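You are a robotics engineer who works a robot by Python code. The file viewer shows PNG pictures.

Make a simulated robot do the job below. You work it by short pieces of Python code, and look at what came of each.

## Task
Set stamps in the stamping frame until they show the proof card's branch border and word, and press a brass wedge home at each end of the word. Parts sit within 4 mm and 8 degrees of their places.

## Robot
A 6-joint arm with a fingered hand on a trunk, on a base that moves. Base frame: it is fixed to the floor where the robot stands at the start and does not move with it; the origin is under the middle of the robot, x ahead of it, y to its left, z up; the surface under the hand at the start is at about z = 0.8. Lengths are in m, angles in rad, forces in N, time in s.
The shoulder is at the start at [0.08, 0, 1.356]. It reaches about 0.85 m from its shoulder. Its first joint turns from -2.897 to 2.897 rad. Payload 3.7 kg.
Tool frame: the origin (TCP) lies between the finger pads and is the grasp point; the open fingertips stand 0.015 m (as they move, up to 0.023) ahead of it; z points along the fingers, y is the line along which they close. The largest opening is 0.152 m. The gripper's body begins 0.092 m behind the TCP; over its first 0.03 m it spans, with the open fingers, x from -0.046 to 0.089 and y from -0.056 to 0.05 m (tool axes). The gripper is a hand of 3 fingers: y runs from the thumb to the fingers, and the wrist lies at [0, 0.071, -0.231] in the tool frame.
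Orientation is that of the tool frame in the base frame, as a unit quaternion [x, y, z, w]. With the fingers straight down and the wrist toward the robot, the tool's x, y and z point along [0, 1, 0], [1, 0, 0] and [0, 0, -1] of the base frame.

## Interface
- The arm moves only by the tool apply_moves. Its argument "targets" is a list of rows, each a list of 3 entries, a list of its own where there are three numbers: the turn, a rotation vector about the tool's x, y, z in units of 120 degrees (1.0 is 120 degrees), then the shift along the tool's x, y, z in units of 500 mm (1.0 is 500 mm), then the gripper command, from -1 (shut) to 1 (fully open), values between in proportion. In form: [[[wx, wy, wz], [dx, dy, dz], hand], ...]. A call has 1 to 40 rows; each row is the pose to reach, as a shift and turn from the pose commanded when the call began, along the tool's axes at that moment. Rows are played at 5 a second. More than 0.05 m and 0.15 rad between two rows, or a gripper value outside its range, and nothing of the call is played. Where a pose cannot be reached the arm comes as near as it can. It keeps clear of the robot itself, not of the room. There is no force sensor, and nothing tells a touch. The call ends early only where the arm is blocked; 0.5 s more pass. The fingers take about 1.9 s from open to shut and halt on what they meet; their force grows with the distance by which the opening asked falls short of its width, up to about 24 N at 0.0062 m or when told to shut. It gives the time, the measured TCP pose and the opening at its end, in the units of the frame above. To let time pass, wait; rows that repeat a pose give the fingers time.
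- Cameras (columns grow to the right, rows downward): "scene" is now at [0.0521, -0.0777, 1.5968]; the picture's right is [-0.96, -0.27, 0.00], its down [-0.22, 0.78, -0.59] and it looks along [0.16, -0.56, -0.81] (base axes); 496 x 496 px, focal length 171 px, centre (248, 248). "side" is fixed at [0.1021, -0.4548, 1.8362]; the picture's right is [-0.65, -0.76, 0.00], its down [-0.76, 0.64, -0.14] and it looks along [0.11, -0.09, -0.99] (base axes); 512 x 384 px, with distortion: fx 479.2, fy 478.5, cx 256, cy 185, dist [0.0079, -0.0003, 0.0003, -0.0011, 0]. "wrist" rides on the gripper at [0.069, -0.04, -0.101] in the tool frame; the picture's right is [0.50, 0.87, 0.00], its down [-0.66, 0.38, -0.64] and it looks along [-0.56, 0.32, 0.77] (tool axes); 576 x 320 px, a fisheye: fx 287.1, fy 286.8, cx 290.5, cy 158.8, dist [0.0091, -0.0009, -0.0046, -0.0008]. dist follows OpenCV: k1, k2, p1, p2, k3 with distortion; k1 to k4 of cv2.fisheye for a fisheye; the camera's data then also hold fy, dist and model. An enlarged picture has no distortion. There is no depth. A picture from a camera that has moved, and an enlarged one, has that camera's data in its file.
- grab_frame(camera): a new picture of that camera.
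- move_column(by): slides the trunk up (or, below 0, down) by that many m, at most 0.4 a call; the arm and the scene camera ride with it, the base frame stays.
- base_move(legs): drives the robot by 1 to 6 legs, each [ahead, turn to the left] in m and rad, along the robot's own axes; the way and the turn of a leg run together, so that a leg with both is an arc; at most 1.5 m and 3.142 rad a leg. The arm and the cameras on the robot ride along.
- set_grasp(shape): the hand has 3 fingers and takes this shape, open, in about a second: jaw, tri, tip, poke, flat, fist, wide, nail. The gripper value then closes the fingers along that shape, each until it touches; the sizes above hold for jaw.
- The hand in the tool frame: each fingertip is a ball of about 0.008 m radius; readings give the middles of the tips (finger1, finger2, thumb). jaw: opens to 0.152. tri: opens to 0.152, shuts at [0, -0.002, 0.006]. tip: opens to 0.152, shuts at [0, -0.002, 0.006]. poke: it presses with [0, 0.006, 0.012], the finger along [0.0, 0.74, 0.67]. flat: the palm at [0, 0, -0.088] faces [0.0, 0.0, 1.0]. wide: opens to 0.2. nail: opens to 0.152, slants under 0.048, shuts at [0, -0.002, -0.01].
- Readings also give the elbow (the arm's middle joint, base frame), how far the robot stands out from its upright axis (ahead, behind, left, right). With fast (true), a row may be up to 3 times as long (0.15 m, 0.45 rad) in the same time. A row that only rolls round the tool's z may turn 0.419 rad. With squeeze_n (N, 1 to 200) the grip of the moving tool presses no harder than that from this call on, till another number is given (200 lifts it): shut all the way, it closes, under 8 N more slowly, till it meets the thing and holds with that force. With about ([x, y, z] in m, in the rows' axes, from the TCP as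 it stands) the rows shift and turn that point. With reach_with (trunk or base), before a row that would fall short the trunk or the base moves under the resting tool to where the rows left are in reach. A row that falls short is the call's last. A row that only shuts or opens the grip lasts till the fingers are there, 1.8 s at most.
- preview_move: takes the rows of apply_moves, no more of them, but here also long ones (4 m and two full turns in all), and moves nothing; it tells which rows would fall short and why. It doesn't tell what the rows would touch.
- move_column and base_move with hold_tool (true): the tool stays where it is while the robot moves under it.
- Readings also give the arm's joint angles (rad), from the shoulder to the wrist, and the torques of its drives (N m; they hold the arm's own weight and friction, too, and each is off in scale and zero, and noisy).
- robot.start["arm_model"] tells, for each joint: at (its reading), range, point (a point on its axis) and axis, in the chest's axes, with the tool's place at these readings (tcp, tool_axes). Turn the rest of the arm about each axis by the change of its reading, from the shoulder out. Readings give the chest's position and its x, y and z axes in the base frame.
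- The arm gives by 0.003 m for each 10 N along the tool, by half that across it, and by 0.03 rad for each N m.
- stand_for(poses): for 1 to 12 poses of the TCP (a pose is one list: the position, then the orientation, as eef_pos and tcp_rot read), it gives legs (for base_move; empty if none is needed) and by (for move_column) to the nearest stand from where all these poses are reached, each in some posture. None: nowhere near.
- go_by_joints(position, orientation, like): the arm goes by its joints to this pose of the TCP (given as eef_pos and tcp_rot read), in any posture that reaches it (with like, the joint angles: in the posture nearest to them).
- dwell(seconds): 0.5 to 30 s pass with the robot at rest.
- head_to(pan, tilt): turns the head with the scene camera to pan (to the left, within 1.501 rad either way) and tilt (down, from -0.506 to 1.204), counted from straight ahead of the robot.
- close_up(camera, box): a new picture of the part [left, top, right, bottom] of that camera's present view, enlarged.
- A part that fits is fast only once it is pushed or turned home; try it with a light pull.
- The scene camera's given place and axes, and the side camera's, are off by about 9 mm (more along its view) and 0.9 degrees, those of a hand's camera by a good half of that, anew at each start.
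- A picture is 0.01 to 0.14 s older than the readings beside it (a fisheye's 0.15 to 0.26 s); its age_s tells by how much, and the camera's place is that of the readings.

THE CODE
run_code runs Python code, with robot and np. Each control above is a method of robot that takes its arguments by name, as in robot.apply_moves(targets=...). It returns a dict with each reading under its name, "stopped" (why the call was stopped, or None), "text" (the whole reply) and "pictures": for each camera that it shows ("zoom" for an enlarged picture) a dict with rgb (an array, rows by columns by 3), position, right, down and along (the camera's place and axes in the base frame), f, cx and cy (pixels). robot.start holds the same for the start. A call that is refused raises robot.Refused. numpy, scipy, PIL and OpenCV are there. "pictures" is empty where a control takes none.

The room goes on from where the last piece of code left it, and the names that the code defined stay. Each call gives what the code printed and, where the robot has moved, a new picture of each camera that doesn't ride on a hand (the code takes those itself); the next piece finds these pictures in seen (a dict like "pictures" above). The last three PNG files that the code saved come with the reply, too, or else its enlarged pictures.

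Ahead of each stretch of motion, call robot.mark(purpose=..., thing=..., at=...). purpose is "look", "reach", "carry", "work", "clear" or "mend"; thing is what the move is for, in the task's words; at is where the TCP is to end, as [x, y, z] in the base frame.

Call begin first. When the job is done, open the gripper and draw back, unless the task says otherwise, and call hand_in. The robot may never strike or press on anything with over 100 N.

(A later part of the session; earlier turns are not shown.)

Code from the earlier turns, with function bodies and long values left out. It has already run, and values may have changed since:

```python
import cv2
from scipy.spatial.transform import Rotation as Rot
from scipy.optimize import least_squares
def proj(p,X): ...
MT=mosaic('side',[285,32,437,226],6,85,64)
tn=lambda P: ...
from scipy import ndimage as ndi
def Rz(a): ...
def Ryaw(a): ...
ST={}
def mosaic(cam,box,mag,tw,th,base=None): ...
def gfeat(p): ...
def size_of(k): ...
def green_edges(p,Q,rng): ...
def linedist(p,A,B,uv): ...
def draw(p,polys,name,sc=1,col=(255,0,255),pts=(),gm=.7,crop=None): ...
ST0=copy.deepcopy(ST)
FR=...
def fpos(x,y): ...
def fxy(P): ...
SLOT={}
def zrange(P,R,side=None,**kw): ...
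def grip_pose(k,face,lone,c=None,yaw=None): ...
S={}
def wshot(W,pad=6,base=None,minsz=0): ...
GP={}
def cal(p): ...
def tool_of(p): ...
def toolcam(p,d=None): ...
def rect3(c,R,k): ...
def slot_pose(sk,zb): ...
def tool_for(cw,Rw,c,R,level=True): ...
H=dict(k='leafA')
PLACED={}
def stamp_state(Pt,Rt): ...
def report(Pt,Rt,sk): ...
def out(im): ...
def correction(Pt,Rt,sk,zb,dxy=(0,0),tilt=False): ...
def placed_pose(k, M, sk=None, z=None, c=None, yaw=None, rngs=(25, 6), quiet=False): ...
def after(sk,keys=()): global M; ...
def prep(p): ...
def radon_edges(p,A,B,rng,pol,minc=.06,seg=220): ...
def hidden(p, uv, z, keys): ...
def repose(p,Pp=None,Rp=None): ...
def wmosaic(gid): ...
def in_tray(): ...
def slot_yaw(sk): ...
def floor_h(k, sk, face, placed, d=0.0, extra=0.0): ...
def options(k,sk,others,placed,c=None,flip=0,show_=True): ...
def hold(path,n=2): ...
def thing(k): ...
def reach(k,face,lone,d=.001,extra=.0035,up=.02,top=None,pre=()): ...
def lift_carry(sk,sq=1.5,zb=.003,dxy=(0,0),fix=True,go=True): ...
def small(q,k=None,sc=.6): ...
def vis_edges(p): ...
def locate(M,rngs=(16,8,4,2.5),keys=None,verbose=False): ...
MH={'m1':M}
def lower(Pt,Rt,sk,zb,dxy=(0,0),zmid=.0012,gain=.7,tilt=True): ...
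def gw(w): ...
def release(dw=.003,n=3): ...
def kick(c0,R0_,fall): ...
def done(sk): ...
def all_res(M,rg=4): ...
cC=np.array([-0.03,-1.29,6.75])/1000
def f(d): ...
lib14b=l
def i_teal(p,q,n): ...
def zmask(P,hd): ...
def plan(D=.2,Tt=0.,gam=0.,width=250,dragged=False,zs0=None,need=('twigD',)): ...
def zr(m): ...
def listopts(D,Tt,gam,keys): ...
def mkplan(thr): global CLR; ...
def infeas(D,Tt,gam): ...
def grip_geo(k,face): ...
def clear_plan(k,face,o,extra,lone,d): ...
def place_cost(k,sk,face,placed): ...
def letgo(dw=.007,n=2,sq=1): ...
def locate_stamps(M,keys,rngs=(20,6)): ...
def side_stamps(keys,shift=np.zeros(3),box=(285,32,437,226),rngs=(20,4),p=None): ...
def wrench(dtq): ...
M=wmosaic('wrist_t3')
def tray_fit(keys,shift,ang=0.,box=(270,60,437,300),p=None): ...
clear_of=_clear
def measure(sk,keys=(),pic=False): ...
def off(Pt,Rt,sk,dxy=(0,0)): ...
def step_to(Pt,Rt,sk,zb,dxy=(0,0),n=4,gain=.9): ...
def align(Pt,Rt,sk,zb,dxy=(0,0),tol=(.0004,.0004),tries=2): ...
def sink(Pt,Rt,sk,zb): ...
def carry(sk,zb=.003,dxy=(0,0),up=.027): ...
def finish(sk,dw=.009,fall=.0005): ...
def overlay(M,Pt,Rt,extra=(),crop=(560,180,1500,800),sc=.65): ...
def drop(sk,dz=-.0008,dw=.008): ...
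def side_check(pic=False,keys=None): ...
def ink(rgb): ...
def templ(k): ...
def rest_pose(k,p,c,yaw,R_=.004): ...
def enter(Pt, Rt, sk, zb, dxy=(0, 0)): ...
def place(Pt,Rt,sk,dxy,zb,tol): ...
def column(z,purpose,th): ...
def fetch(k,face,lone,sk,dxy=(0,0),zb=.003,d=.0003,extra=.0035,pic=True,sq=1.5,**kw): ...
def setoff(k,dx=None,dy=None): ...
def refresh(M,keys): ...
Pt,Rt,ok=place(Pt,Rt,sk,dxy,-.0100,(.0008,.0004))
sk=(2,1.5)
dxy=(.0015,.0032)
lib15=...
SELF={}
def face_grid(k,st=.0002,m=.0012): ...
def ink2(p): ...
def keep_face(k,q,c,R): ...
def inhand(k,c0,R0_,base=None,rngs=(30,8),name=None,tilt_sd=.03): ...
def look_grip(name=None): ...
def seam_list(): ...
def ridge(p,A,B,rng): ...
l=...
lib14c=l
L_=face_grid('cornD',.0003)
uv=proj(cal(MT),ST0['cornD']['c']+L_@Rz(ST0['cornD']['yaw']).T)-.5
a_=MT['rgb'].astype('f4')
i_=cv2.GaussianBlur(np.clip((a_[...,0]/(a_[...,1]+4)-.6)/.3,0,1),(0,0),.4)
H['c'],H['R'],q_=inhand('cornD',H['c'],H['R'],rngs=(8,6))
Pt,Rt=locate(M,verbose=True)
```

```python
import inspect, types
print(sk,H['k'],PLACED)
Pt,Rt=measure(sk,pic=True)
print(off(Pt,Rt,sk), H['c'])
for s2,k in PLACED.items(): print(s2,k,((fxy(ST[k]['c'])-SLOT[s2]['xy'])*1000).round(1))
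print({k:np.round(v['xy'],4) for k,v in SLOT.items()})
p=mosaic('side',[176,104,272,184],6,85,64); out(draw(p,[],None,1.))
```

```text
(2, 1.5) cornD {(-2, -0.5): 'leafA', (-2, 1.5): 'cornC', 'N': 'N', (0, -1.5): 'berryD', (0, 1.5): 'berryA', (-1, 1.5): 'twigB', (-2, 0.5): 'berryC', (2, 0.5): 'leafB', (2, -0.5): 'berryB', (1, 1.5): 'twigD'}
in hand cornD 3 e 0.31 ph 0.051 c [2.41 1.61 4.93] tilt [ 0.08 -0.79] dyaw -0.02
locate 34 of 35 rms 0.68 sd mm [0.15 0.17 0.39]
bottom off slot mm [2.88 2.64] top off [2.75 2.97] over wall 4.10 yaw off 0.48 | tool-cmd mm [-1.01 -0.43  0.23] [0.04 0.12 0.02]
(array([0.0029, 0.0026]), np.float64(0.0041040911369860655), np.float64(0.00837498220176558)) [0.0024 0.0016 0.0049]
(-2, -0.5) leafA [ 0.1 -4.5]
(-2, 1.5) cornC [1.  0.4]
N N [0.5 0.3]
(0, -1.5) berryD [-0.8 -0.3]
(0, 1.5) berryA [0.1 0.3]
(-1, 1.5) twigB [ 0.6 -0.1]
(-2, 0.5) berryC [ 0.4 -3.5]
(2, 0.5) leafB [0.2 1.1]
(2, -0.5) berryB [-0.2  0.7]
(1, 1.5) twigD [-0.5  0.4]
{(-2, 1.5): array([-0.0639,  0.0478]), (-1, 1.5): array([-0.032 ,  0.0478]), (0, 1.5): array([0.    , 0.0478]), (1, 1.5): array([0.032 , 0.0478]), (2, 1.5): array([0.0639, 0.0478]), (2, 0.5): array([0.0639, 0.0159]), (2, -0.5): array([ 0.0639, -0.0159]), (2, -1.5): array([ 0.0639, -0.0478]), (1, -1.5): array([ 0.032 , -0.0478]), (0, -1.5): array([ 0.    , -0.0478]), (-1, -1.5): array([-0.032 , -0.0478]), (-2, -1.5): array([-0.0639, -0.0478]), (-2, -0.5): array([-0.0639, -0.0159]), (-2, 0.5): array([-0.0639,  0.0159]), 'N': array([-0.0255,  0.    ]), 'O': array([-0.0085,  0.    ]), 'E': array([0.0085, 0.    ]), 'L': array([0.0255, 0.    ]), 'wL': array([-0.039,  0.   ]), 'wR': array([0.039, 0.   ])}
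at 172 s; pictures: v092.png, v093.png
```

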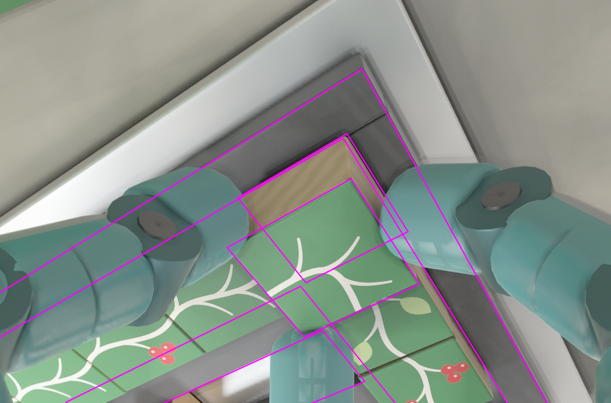

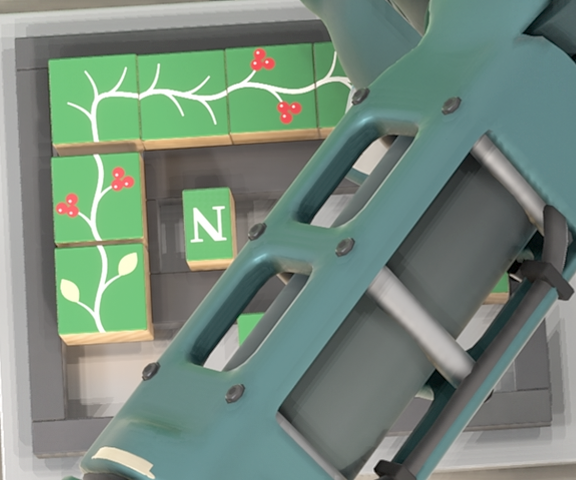

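```python
step_to(Pt,Rt,sk,.002,(.0002,-.0014))
setoff('leafB',dy=-.0007); setoff('berryB',dy=0.0)
Pt,Rt=measure(sk,pic=True); refresh(M,['leafB','twigD','berryB'])
```

```text
t 173.6 P [ 0.3192 -0.6333  0.8524] err mm [-1.5 -1.3  0.7] rot err deg [0.25 0.23 0.04] q [ 0.089  0.686  0.     0.747  0.693 -1.196  1.808] zs 1.3963 w 0.0345 tip r [25.  26.4 24.8] z [5.3 5.8 6. ]
in hand cornD 4 e 0.28 ph 0.086 c [2.3  1.44 4.42] tilt [-0.83 -0.95] dyaw 0.30
locate 34 of 35 rms 0.73 sd mm [0.14 0.15 0.38]
bottom off slot mm [ 0.07 -0.56] top off [-0.28 -0.54] over wall 2.69 yaw off -0.45 | tool-cmd mm [-0.23 -0.66  0.42] [ 0.2   0.31 -0.16]
  wrist leafB [ 0.1 -0.9] 0.74
  wrist twigD [-0.7 -0.1] 0.81
  wrist berryB [-0.3 -0.5] 0.99
at 174 s; pictures: scene, side, v095.png
```

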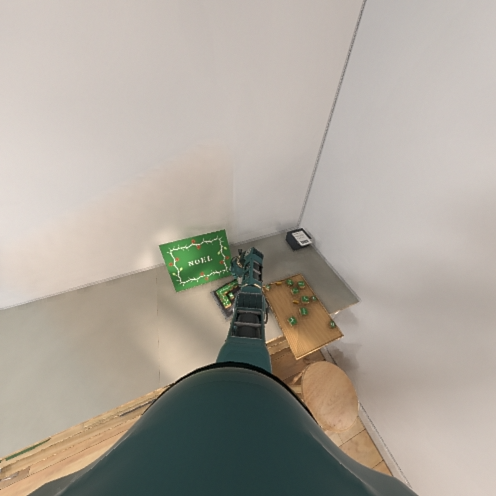

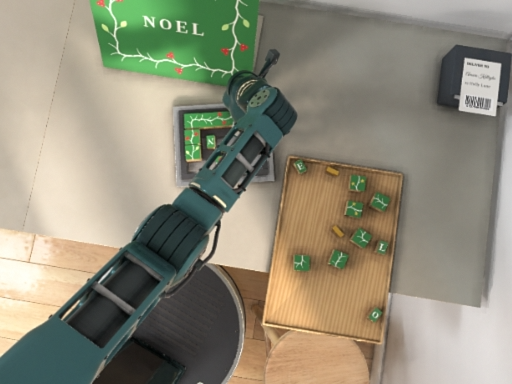

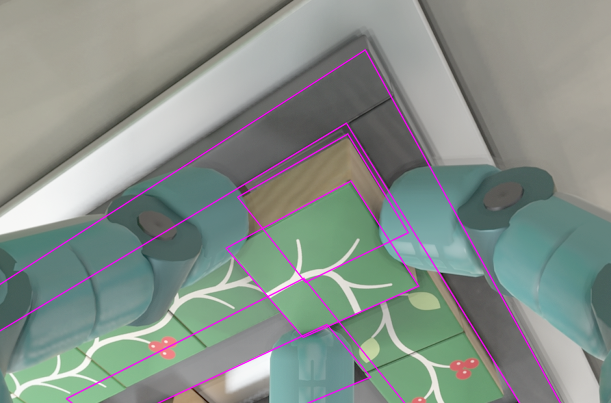

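```python
Pt,Rt=sink(Pt,Rt,sk,-.0017); out(overlay(M,Pt,Rt)) if False else None
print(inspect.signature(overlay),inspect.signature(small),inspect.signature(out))
small(H['q'],sc=.6)
```

```text
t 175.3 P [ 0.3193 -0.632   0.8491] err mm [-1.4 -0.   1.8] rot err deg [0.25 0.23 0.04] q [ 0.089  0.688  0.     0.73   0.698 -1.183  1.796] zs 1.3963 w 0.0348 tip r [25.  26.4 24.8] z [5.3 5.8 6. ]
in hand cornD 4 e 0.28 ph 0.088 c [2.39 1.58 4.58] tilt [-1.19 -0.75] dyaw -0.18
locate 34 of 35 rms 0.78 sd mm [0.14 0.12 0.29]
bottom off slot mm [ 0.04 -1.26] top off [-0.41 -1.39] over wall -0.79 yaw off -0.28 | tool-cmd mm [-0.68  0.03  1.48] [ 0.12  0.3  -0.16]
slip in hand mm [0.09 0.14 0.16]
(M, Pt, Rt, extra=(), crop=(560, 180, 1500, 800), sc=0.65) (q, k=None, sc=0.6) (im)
at 175 s; pictures: scene, side, v097.png
```

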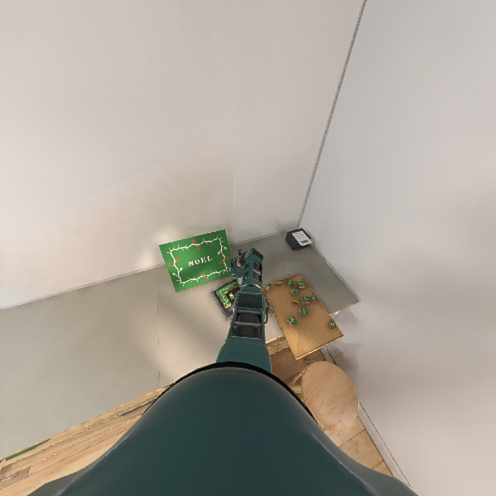

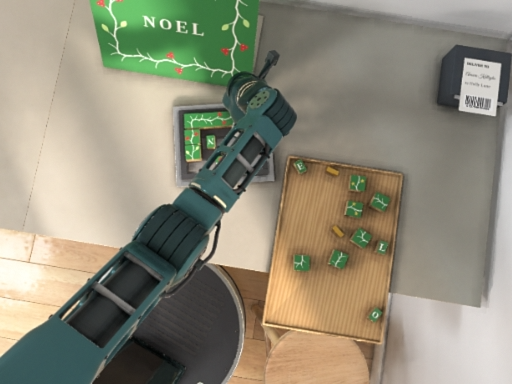

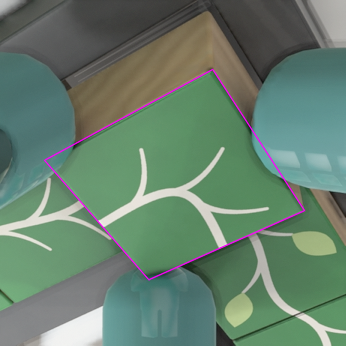

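```python
drop(sk,dz=0); done(sk)
M=wmosaic('w_cd'); 
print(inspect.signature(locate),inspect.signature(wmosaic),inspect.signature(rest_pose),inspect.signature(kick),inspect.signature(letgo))
```

```text
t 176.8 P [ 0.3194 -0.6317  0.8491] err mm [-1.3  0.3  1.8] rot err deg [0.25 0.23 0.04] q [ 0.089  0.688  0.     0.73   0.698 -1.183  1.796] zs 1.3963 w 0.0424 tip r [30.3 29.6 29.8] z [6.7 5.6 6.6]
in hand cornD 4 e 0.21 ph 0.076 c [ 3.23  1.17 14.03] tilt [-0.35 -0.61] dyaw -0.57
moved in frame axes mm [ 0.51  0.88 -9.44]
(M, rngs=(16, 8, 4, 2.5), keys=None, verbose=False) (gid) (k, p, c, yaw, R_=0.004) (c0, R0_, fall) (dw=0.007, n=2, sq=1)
at 177 s; pictures: scene, side, v098.png
```

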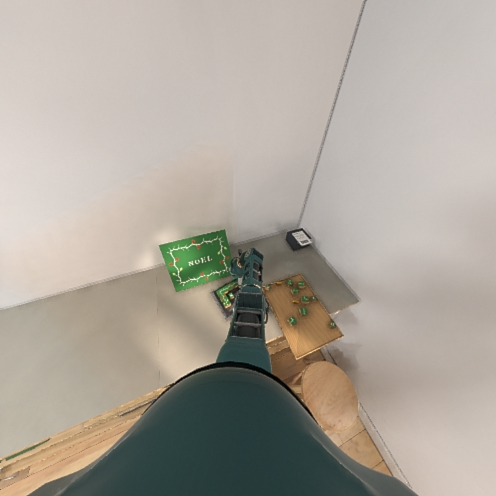

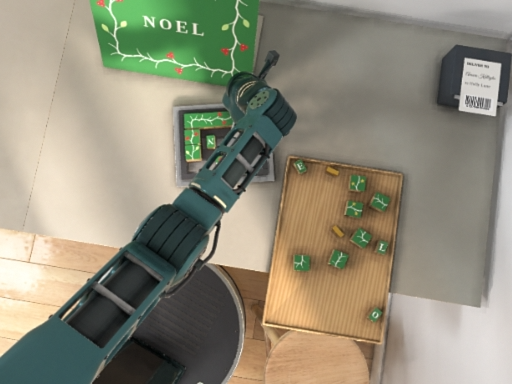

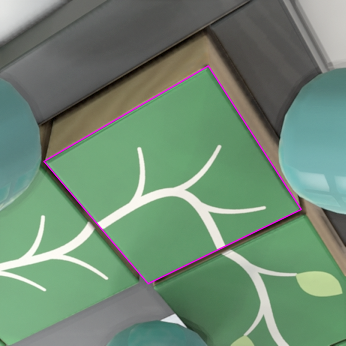

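```python
setoff('cornD',.0003,-.0004)
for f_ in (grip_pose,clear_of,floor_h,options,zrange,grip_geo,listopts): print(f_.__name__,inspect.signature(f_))
print(in_tray())
for k in in_tray(): print(k,np.round(ST[k]['c'],4),round(np.degrees(ST[k]['yaw']),1),np.round(tn(ST[k]['c']),4))
print(grip_pose(ST['O']['c'],ST['O']['yaw'],'O',0,0) if False else '')
import dis
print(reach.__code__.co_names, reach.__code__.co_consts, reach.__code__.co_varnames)
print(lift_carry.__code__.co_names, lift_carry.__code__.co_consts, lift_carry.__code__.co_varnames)
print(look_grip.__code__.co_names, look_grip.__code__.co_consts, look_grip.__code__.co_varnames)
out(draw(mosaic('side',[256,144,416,344],3,85,64),[],None,1.))
```

```text
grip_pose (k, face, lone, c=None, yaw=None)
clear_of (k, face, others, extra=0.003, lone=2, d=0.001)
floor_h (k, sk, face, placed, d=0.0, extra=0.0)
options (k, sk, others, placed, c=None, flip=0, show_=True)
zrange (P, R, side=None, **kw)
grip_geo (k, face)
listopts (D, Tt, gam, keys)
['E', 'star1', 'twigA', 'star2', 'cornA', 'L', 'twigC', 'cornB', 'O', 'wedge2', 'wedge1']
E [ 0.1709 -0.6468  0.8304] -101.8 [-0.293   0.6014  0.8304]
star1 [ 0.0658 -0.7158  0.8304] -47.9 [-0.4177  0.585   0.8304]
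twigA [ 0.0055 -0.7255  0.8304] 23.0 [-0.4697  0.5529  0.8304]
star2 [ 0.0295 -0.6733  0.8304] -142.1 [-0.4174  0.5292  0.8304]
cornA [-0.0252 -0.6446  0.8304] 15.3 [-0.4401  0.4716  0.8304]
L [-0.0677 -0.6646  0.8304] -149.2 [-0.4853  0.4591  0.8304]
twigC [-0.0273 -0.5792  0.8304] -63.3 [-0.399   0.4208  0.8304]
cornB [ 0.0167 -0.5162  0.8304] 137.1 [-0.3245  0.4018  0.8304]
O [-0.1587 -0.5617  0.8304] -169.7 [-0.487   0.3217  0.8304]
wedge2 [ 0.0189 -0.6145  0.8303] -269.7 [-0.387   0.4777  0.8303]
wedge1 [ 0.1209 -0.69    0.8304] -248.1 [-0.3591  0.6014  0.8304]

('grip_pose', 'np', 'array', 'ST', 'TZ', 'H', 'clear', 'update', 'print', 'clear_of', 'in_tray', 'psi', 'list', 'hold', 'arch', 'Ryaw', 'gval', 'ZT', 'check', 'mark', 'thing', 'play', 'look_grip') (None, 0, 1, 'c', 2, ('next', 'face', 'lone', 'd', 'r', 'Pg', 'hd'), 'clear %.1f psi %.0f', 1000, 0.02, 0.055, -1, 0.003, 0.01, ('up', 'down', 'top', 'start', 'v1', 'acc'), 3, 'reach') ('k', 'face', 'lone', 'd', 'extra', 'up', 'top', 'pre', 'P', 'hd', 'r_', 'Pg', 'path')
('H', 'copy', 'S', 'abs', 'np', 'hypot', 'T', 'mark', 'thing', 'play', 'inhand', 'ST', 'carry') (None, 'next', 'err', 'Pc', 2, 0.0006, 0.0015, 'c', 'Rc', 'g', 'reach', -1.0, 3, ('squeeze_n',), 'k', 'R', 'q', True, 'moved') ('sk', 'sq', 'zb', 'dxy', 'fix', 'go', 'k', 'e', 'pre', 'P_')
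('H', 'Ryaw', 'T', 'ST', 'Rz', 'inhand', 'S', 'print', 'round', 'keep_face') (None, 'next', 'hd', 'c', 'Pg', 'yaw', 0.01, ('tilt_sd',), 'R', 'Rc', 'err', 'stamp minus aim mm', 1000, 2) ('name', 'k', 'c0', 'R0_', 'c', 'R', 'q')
at 177 s; pictures: v099.png
```

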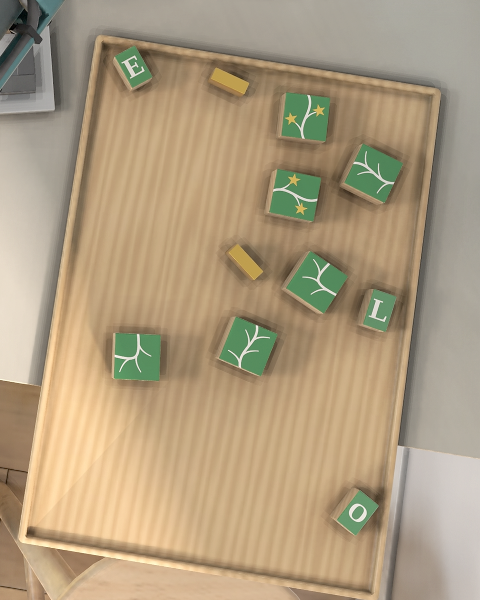

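```python
sk='O'
Pt,Rt=fetch('O',0,0,sk,dxy=(.003,0),zb=.003,d=-.0010,sq=2)
```

```text
clear 50.0 psi 73
rows 20 margin 0.442 q4 0.74 elbow z 1.098 step 0.13
t 180.9 P [-0.1544 -0.5606  0.8365] err mm [-0.   0.3  1.1] rot err deg [ 0.11  0.04 -0.04] q [ 1.065  0.656  0.     0.742  0.709 -1.346  1.574] zs 1.3963 w 0.0328 tip r [24.5 26.1 24.9] z [6.4 5.9 5.9]
in hand O 4 e 0.19  c [3.66 2.02 5.48] tilt [0.08 0.02] dyaw 0.08
stamp minus aim mm [ 0.22 -0.04 -0.48]
side: leafA (0.1,-4.5;-0.1), cornC (1.0,0.4;0.2), N (0.5,0.3;0.3), berryD (-0.8,-0.3;0.3), berryA (0.1,0.3;0.2), twigB (0.6,-0.1;0.3), berryC (0.4,-3.5;-0.1), leafB (0.2,-0.8;-0.5), berryB (-0.3,-0.5;-0.1), twigD (-0.6,0.4;0.1), cornD (-0.5,-0.5;0.4)
t 182.1 P [-0.1546 -0.5607  0.836 ] err mm [-0.2  0.2  0.6] rot err deg [ 0.11  0.04 -0.04] q [ 1.065  0.658  0.     0.738  0.709 -1.344  1.573] zs 1.3963 w 0.0213 tip r [21.  19.2 17.1] z [5.8 6.4 6.2]
in hand O 3 e 0.11 ph 0.094 c [4.36 2.47 5.7 ] tilt [0.26 0.29] dyaw 6.10
rows 20 margin 0.347 q4 0.83 elbow z 1.079 step 0.15
t 186.2 P [ 0.3239 -0.5471  0.8561] err mm [-0.6 -0.5  1.7] rot err deg [ 0.08  0.08 -0.04] q [ 0.031  0.393  0.     1.286  0.661 -1.45   1.89 ] zs 1.3963 w 0.0002 tip r [8.1 9.  6.9] z [7.8 7.2 6.8]
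in hand O 0 e 0.00 ph 0.009 c [3.9  3.28 5.28] tilt [0.21 0.34] dyaw -0.51
locate 38 of 42 rms 0.63 sd mm [0.07 0.04 0.06]
bottom off slot mm [ 3.14 -0.93] top off [ 3.26 -0.98] over wall 5.75 yaw off 0.57 | tool-cmd mm [-0.13 -0.09  1.62] [-0.03  0.05  0.06]
at 197 s; pictures: scene, side, v101.png
```

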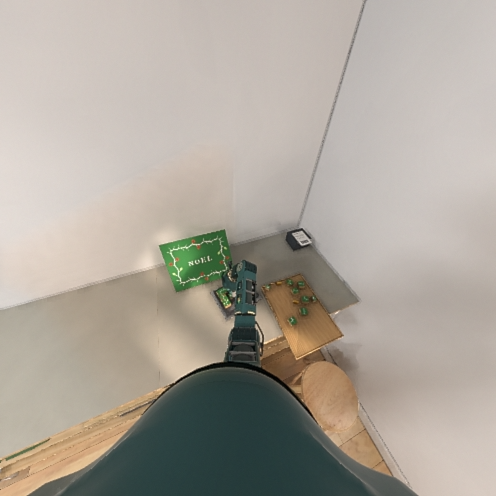

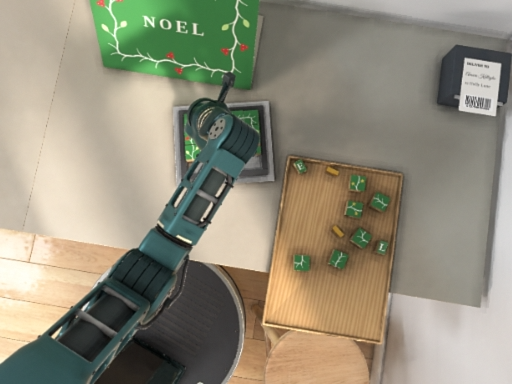

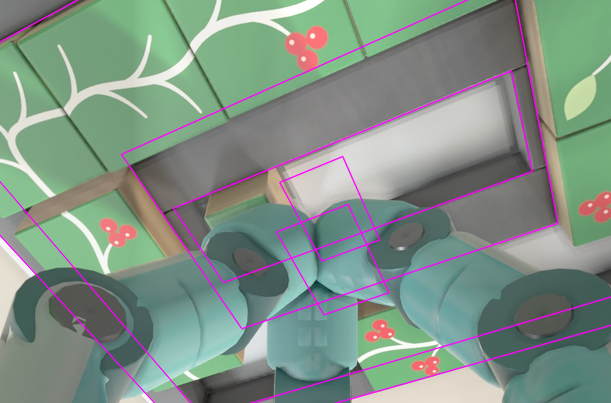

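```python
r=robot.grab_frame(camera='side'); im=r['pictures']['side']['rgb']
from PIL import Image
a=mosaic('side',[0,0,512,384],3,170,128)
out(draw(a,[],None,1.))
b=mosaic('scene',[186,230,434,478],5,83,83)
out(draw(b,[],None,1.))
small(H['q'],sc=.6) if False else None
```

```text
at 220 s; pictures: v102.png, v103.png
```

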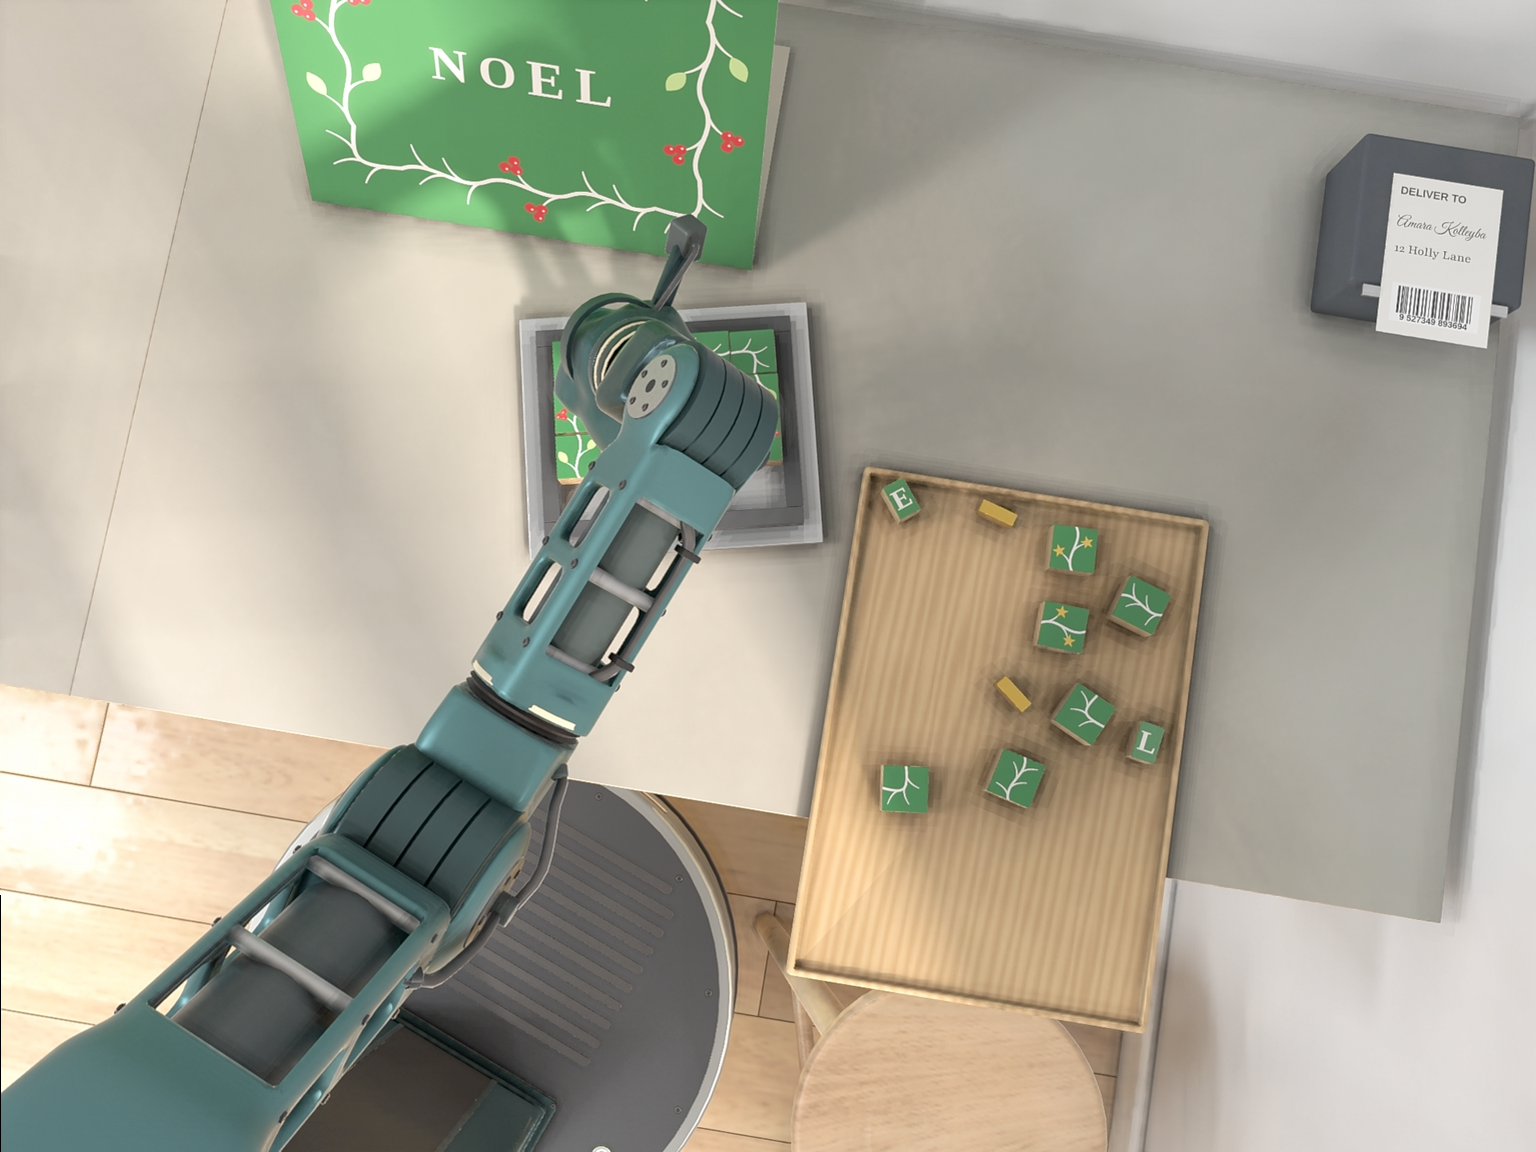

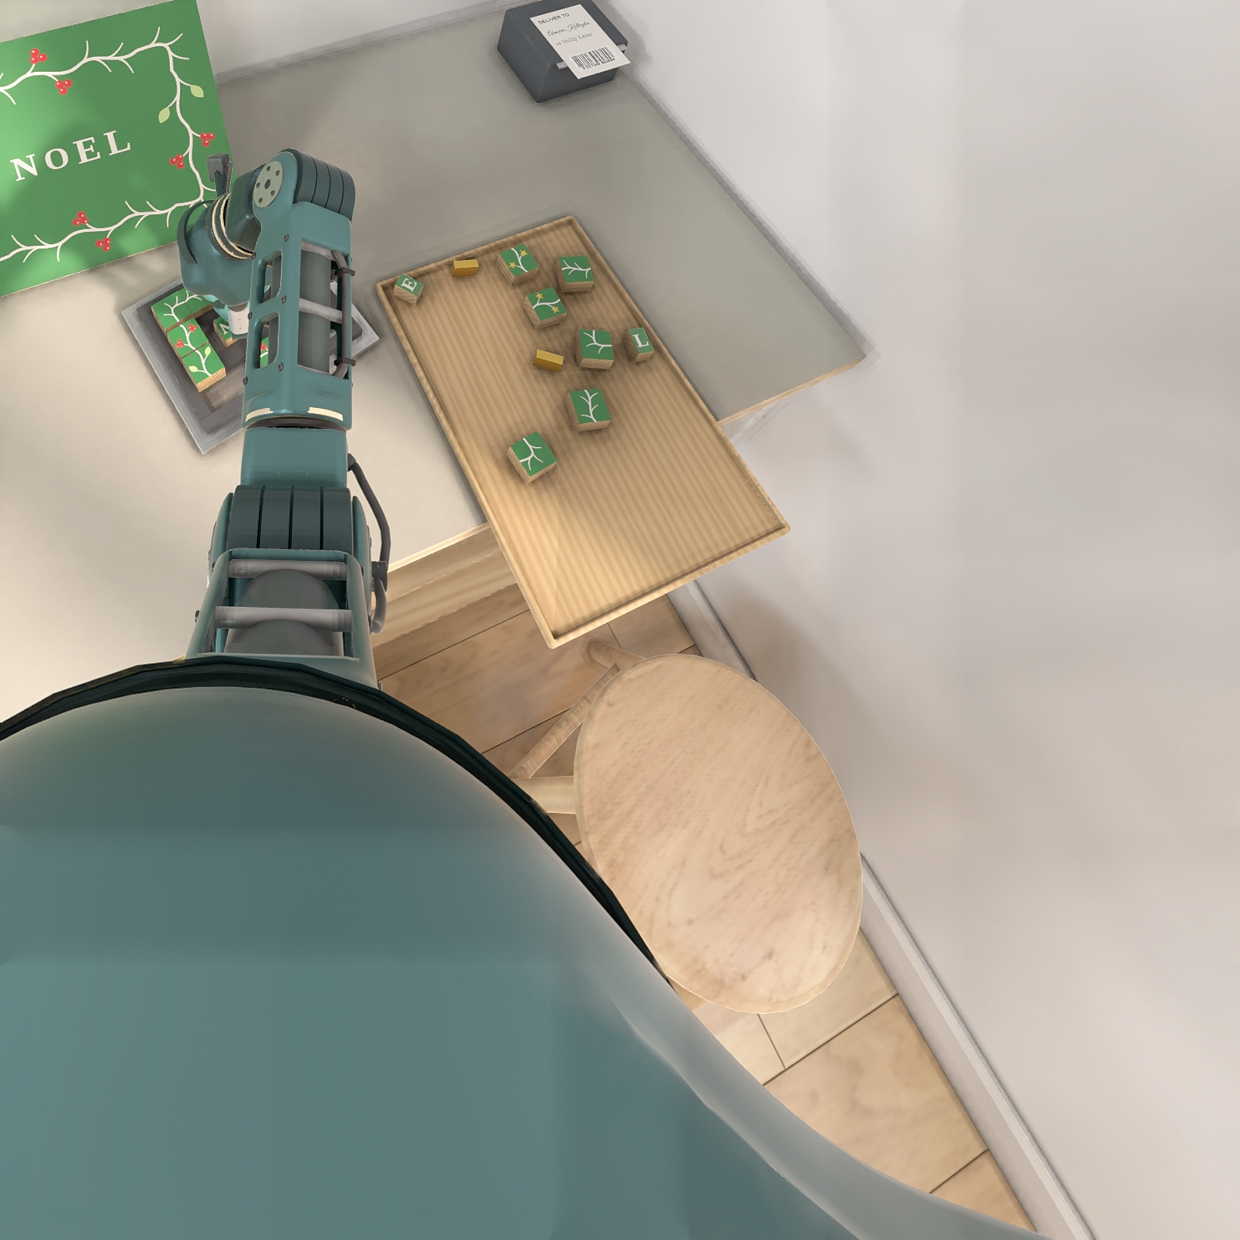

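```python
r=robot.grab_frame(camera='wrist'); im=r['pictures']['wrist']['rgb']
import cv2
Image.fromarray(cv2.resize(im,None,fx=2.5,fy=2.5,interpolation=cv2.INTER_CUBIC)).save('w_full.png')
out(draw(M,[],None,.7))
print(r['text'][:1500])
```

```text
taken
at 222 s; pictures: w_full.png, v104.png
```

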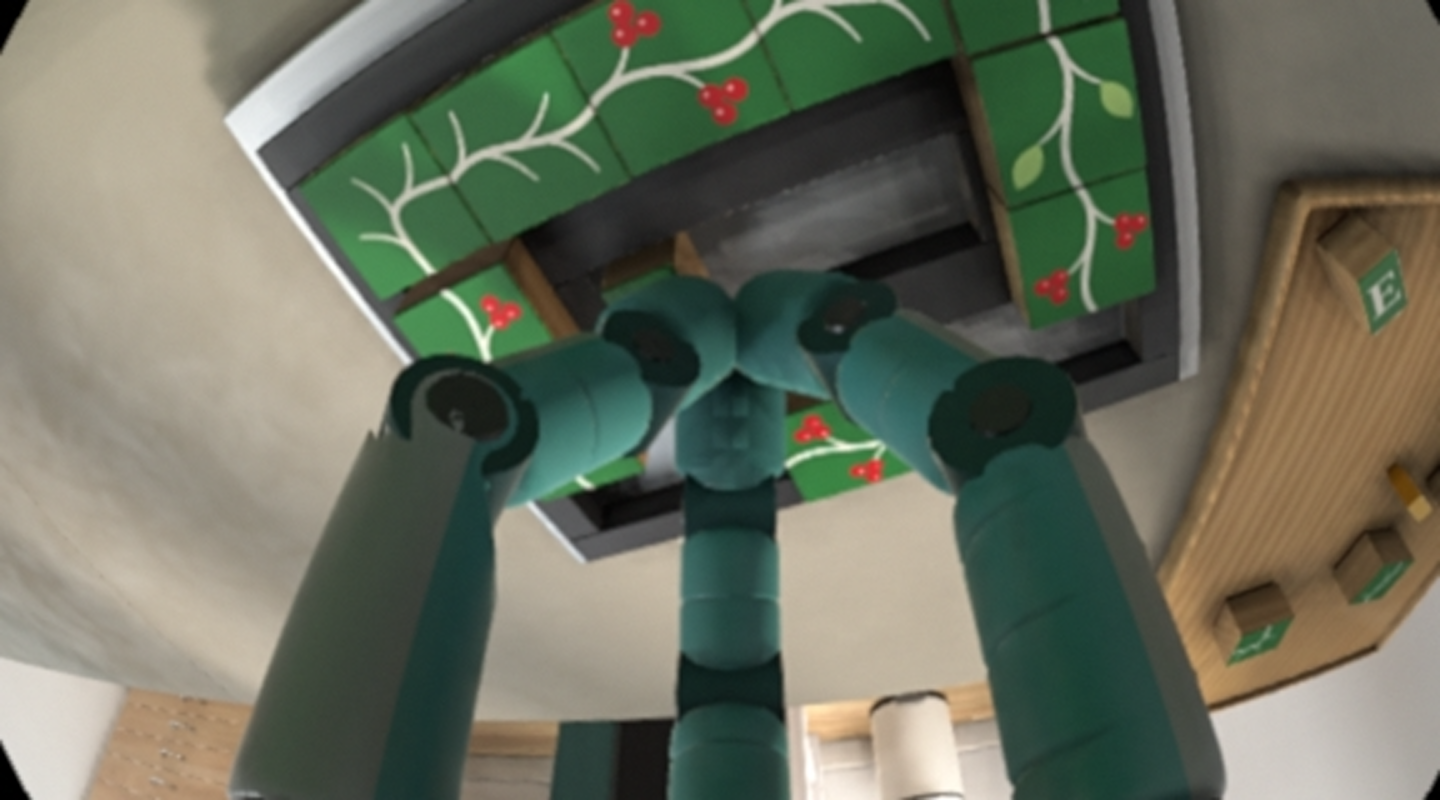

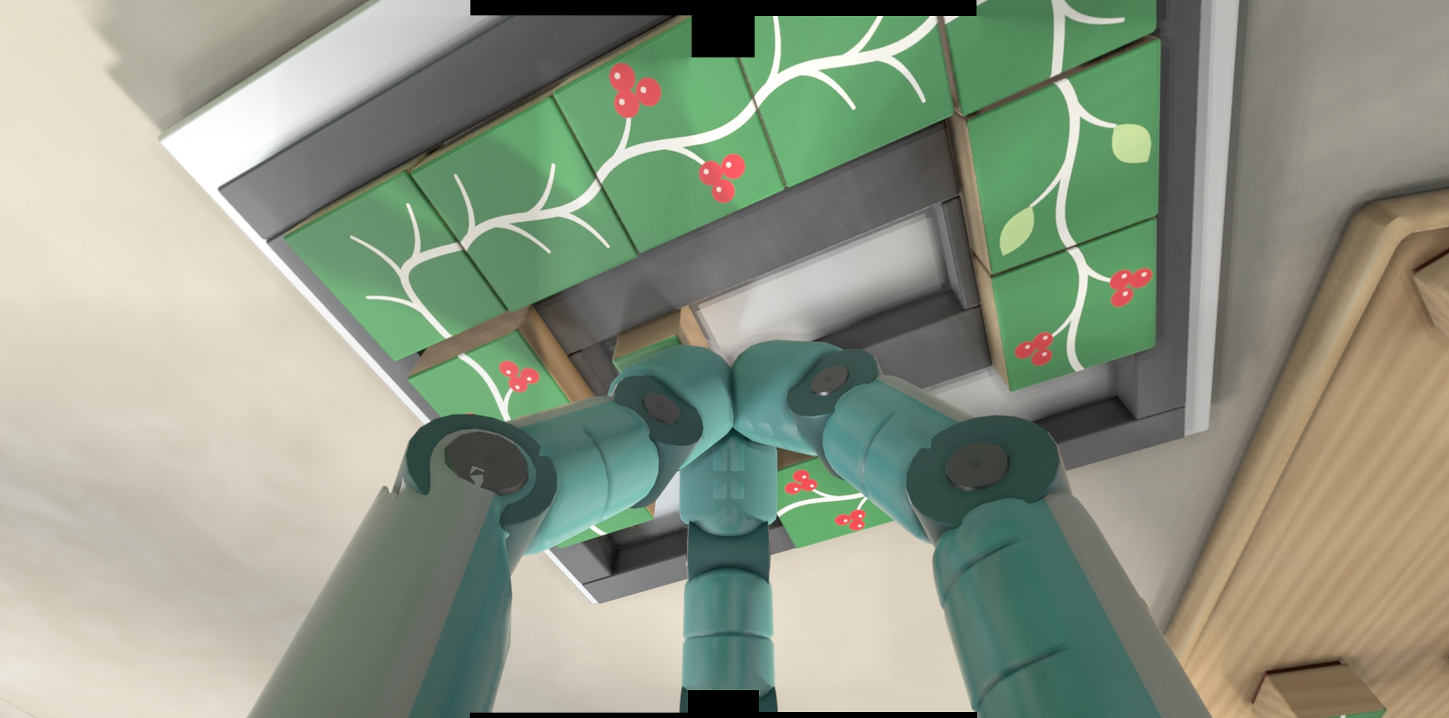

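```python
def greens(p,minpx=6):
    im=p['rgb'].astype(float); g_=(im[...,1]-np.maximum(im[...,0],im[...,2]))
    m=(g_>22).astype(np.uint8); n,l,st,cen=cv2.connectedComponentsWithStats(m)
    return [(tuple(cen[i].round()),st[i,4]) for i in range(1,n) if st[i,4]>=minpx]
print(greens(a)); print(greens(b))
c_=mosaic('scene',[0,248,248,496],4,124,124); out(draw(c_,[],None,1.))
print(grip_geo('O',0),grip_geo('N',0),grip_geo('O',1), size_of('O'))
print(robot.start.keys()); print(S['r'].keys()); print(S['r']['text'])
```

```text
[((np.float64(427.0), np.float64(164.0)), np.int32(23140)), ((np.float64(322.0), np.float64(10.0)), np.int32(351)), ((np.float64(338.0), np.float64(1.0)), np.int32(12)), ((np.float64(533.0), np.float64(91.0)), np.int32(62094)), ((np.float64(736.0), np.float64(129.0)), np.int32(14865)), ((np.float64(497.0), np.float64(73.0)), np.int32(341)), ((np.float64(624.0), np.float64(295.0)), np.int32(20)), ((np.float64(611.0), np.float64(310.0)), np.int32(9)), ((np.float64(747.0), np.float64(350.0)), np.int32(2153)), ((np.float64(556.0), np.float64(357.0)), np.int32(275)), ((np.float64(743.0), np.float64(362.0)), np.int32(359)), ((np.float64(727.0), np.float64(357.0)), np.int32(33)), ((np.float64(753.0), np.float64(377.0)), np.int32(20)), ((np.float64(557.0), np.float64(404.0)), np.int32(136)), ((np.float64(565.0), np.float64(425.0)), np.int32(308)), ((np.float64(580.0), np.float64(425.0)), np.int32(110)), ((np.float64(778.0), np.float64(425.0)), np.int32(26)), ((np.float64(566.0), np.float64(455.0)), np.int32(875)), ((np.float64(587.0), np.float64(455.0)), np.int32(564)), ((np.float64(776.0), np.float64(449.0)), np.int32(224)), ((np.float64(902.0), np.float64(498.0)), np.int32(588)), ((np.float64(1062.0), np.float64(545.0)), np.int32(764)), ((np.float64(1085.0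), np.float64(552.0)), np.int32(768)), ((np.float64(1148.0), np.float64(594.0)), np.int32(833)), ((np.float64(1135.0), np.float64(615.0)), np.int32(824)), ((np.float64(1067.0), np.float64(616.0)), np.int32(774)), ((np.float64(1059.0), np.float64(638.0)), np.int32(778)), ((np.float64(1078.0), np.float64(715.0)), np.int32(1279)), ((np.float64(1100.0), np.float64(710.0)), np.int32(450)), ((np.float64(1148.0), np.float64(742.0)), np.int32(680)), ((np.float64(1005.0), np.float64(772.0)), np.int32(865)), ((np.float64(1027.0), np.float64(784.0)), np.int32(868)), ((np.float64(894.0), np.float64(777.0)), np.int32(462)), ((np.float64(910.0), np.float64(793.0)), np.int32(1345))]
[((np.float64(136.0), np.float64(61.0)), np.int32(11873)), ((np.float64(91.0), np.float64(149.0)), np.int32(27914)), ((np.float64(56.0), np.float64(158.0)), np.int32(147)), ((np.float64(233.0), np.float64(178.0)), np.int32(81)), ((np.float64(209.0), np.float64(195.0)), np.int32(126)), ((np.float64(208.0), np.float64(204.0)), np.int32(12)), ((np.float64(87.0), np.float64(251.0)), np.int32(5935)), ((np.float64(195.0), np.float64(215.0)), np.int32(183)), ((np.float64(526.0), np.float64(259.0)), np.int32(246)), ((np.float64(512.0), np.float64(261.0)), np.int32(256)), ((np.float64(575.0), np.float64(261.0)), np.int32(263)), ((np.float64(577.0), np.float64(276.0)), np.int32(282)), ((np.float64(405.0), np.float64(280.0)), np.int32(102)), ((np.float64(415.0), np.float64(288.0)), np.int32(78)), ((np.float64(169.0), np.float64(307.0)), np.int32(636)), ((np.float64(548.0), np.float64(295.0)), np.int32(193)), ((np.float64(190.0), np.float64(293.0)), np.int32(19)), ((np.float64(533.0), np.float64(298.0)), np.int32(82)), ((np.float64(190.0), np.float64(307.0)), np.int32(436)), ((np.float64(548.0), np.float64(311.0)), np.int32(286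)), ((np.float64(196.0), np.float64(351.0)), np.int32(1570)), ((np.float64(223.0), np.float64(328.0)), np.int32(150)), ((np.float64(641.0), np.float64(340.0)), np.int32(249)), ((np.float64(593.0), np.float64(347.0)), np.int32(517)), ((np.float64(602.0), np.float64(337.0)), np.int32(176)), ((np.float64(266.0), np.float64(341.0)), np.int32(49)), ((np.float64(263.0), np.float64(352.0)), np.int32(18)), ((np.float64(264.0), np.float64(360.0)), np.int32(83)), ((np.float64(599.0), np.float64(405.0)), np.int32(399)), ((np.float64(581.0), np.float64(406.0)), np.int32(400)), ((np.float64(538.0), np.float64(455.0)), np.int32(700)), ((np.float64(521.0), np.float64(449.0)), np.int32(243))]
(0.004385267874599129, np.float64(0.02332805686786498)) (0.004385267874599129, np.float64(0.02332805686786498)) (-0.0017105267532567232, np.float64(0.02187389029245475)) (np.float64(0.016485577986531712), np.float64(0.025768834091422953))
dict_keys(['stopped', 'text', 'clock', 'eef_pos', 'tcp_rot', 'grip_width', 'shape', 'fingertips', 'joint angles', 'joint torques', 'elbow', 'trunk travel left (down, up)', 'robot x, y, heading', 'stands out', 'chest position', 'chest axes', 'head pan, tilt', 'pictures', 'arm_model'])
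dict_keys(['stopped', 'text', 'clock', 'eef_pos', 'tcp_rot', 'grip_width', 'shape', 'fingertips', 'joint angles', 'joint torques', 'elbow', "joints allow a turn about the tool's z of", 'trunk travel left (down, up)', 'robot x, y, heading', 'stands out', 'chest position', 'chest axes', 'head pan, tilt', 'pictures'])
clock: 186.2
eef_pos: [0.3239, -0.5471, 0.8561]
tcp_rot: [-0.704, 0.71, 0.001, 0.0]
grip_width: 0.0002
shape: jaw
fingertips: [[0.0074, 0.0034, 0.0078], [-0.0081, 0.004, 0.0072], [-0.0001, -0.0069, 0.0068]]
joint angles: [0.031, 0.393, 0.0, 1.286, 0.661, -1.45, 1.89]
joint torques: [-0.54, 10.49, 0.04, 5.3, 0.51, 0.05, 0.01]
elbow: [0.1732, -0.2954, 1.0939]
joints allow a turn about the tool's z of: [0.873, -1.745]
trunk travel left (down, up): [-0.757, 0.083]
robot x, y, heading: [0.0926, -0.0663, -1.224]
stands out: [0.639, 0.268, 0.304, 0.304]
chest position: [0.0924, -0.065, 1.3963]
chest axes: [[0.3404, -0.9403, -0.0001], [0.9403, 0.3404, -0.0001], [0.0001, -0.0001, 1.0]]
head pan, tilt: [0.0, 0.852]
at 229 s; pictures: v105.png
```

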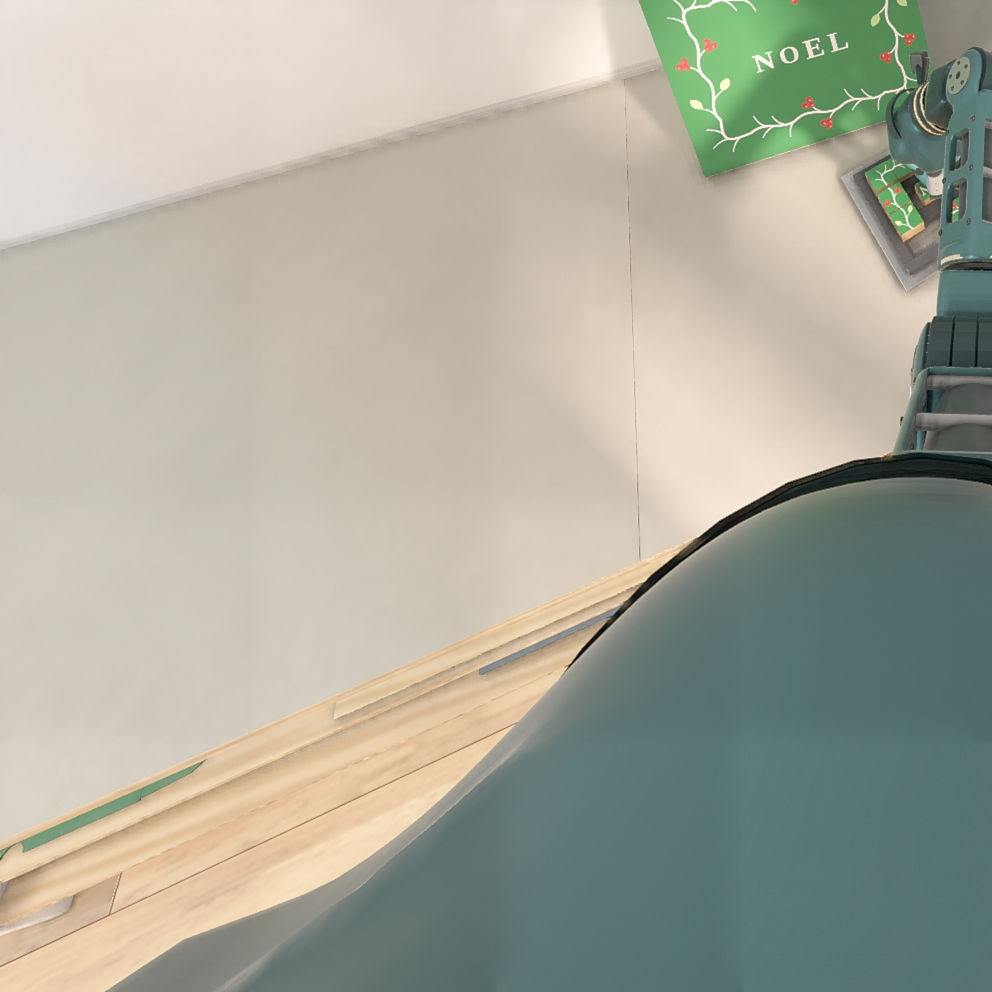

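```python
p=mosaic('scene',[206,256,270,320],6,64,64); im=p['rgb']; Image.fromarray(cv2.resize(im,None,fx=2.5,fy=2.5,interpolation=cv2.INTER_CUBIC)).save('h1.png')
p=mosaic('side',[170,64,290,184],6,60,60); im=p['rgb']; Image.fromarray(cv2.resize(im,None,fx=1.4,fy=1.4,interpolation=cv2.INTER_CUBIC)).save('h2.png')
p=mosaic('side',[230,264,430,384],6,67,60); im=p['rgb']; Image.fromarray(im).save('h3.png')
```

```text
at 242 s; pictures: h1.png, h2.png, h3.png
```

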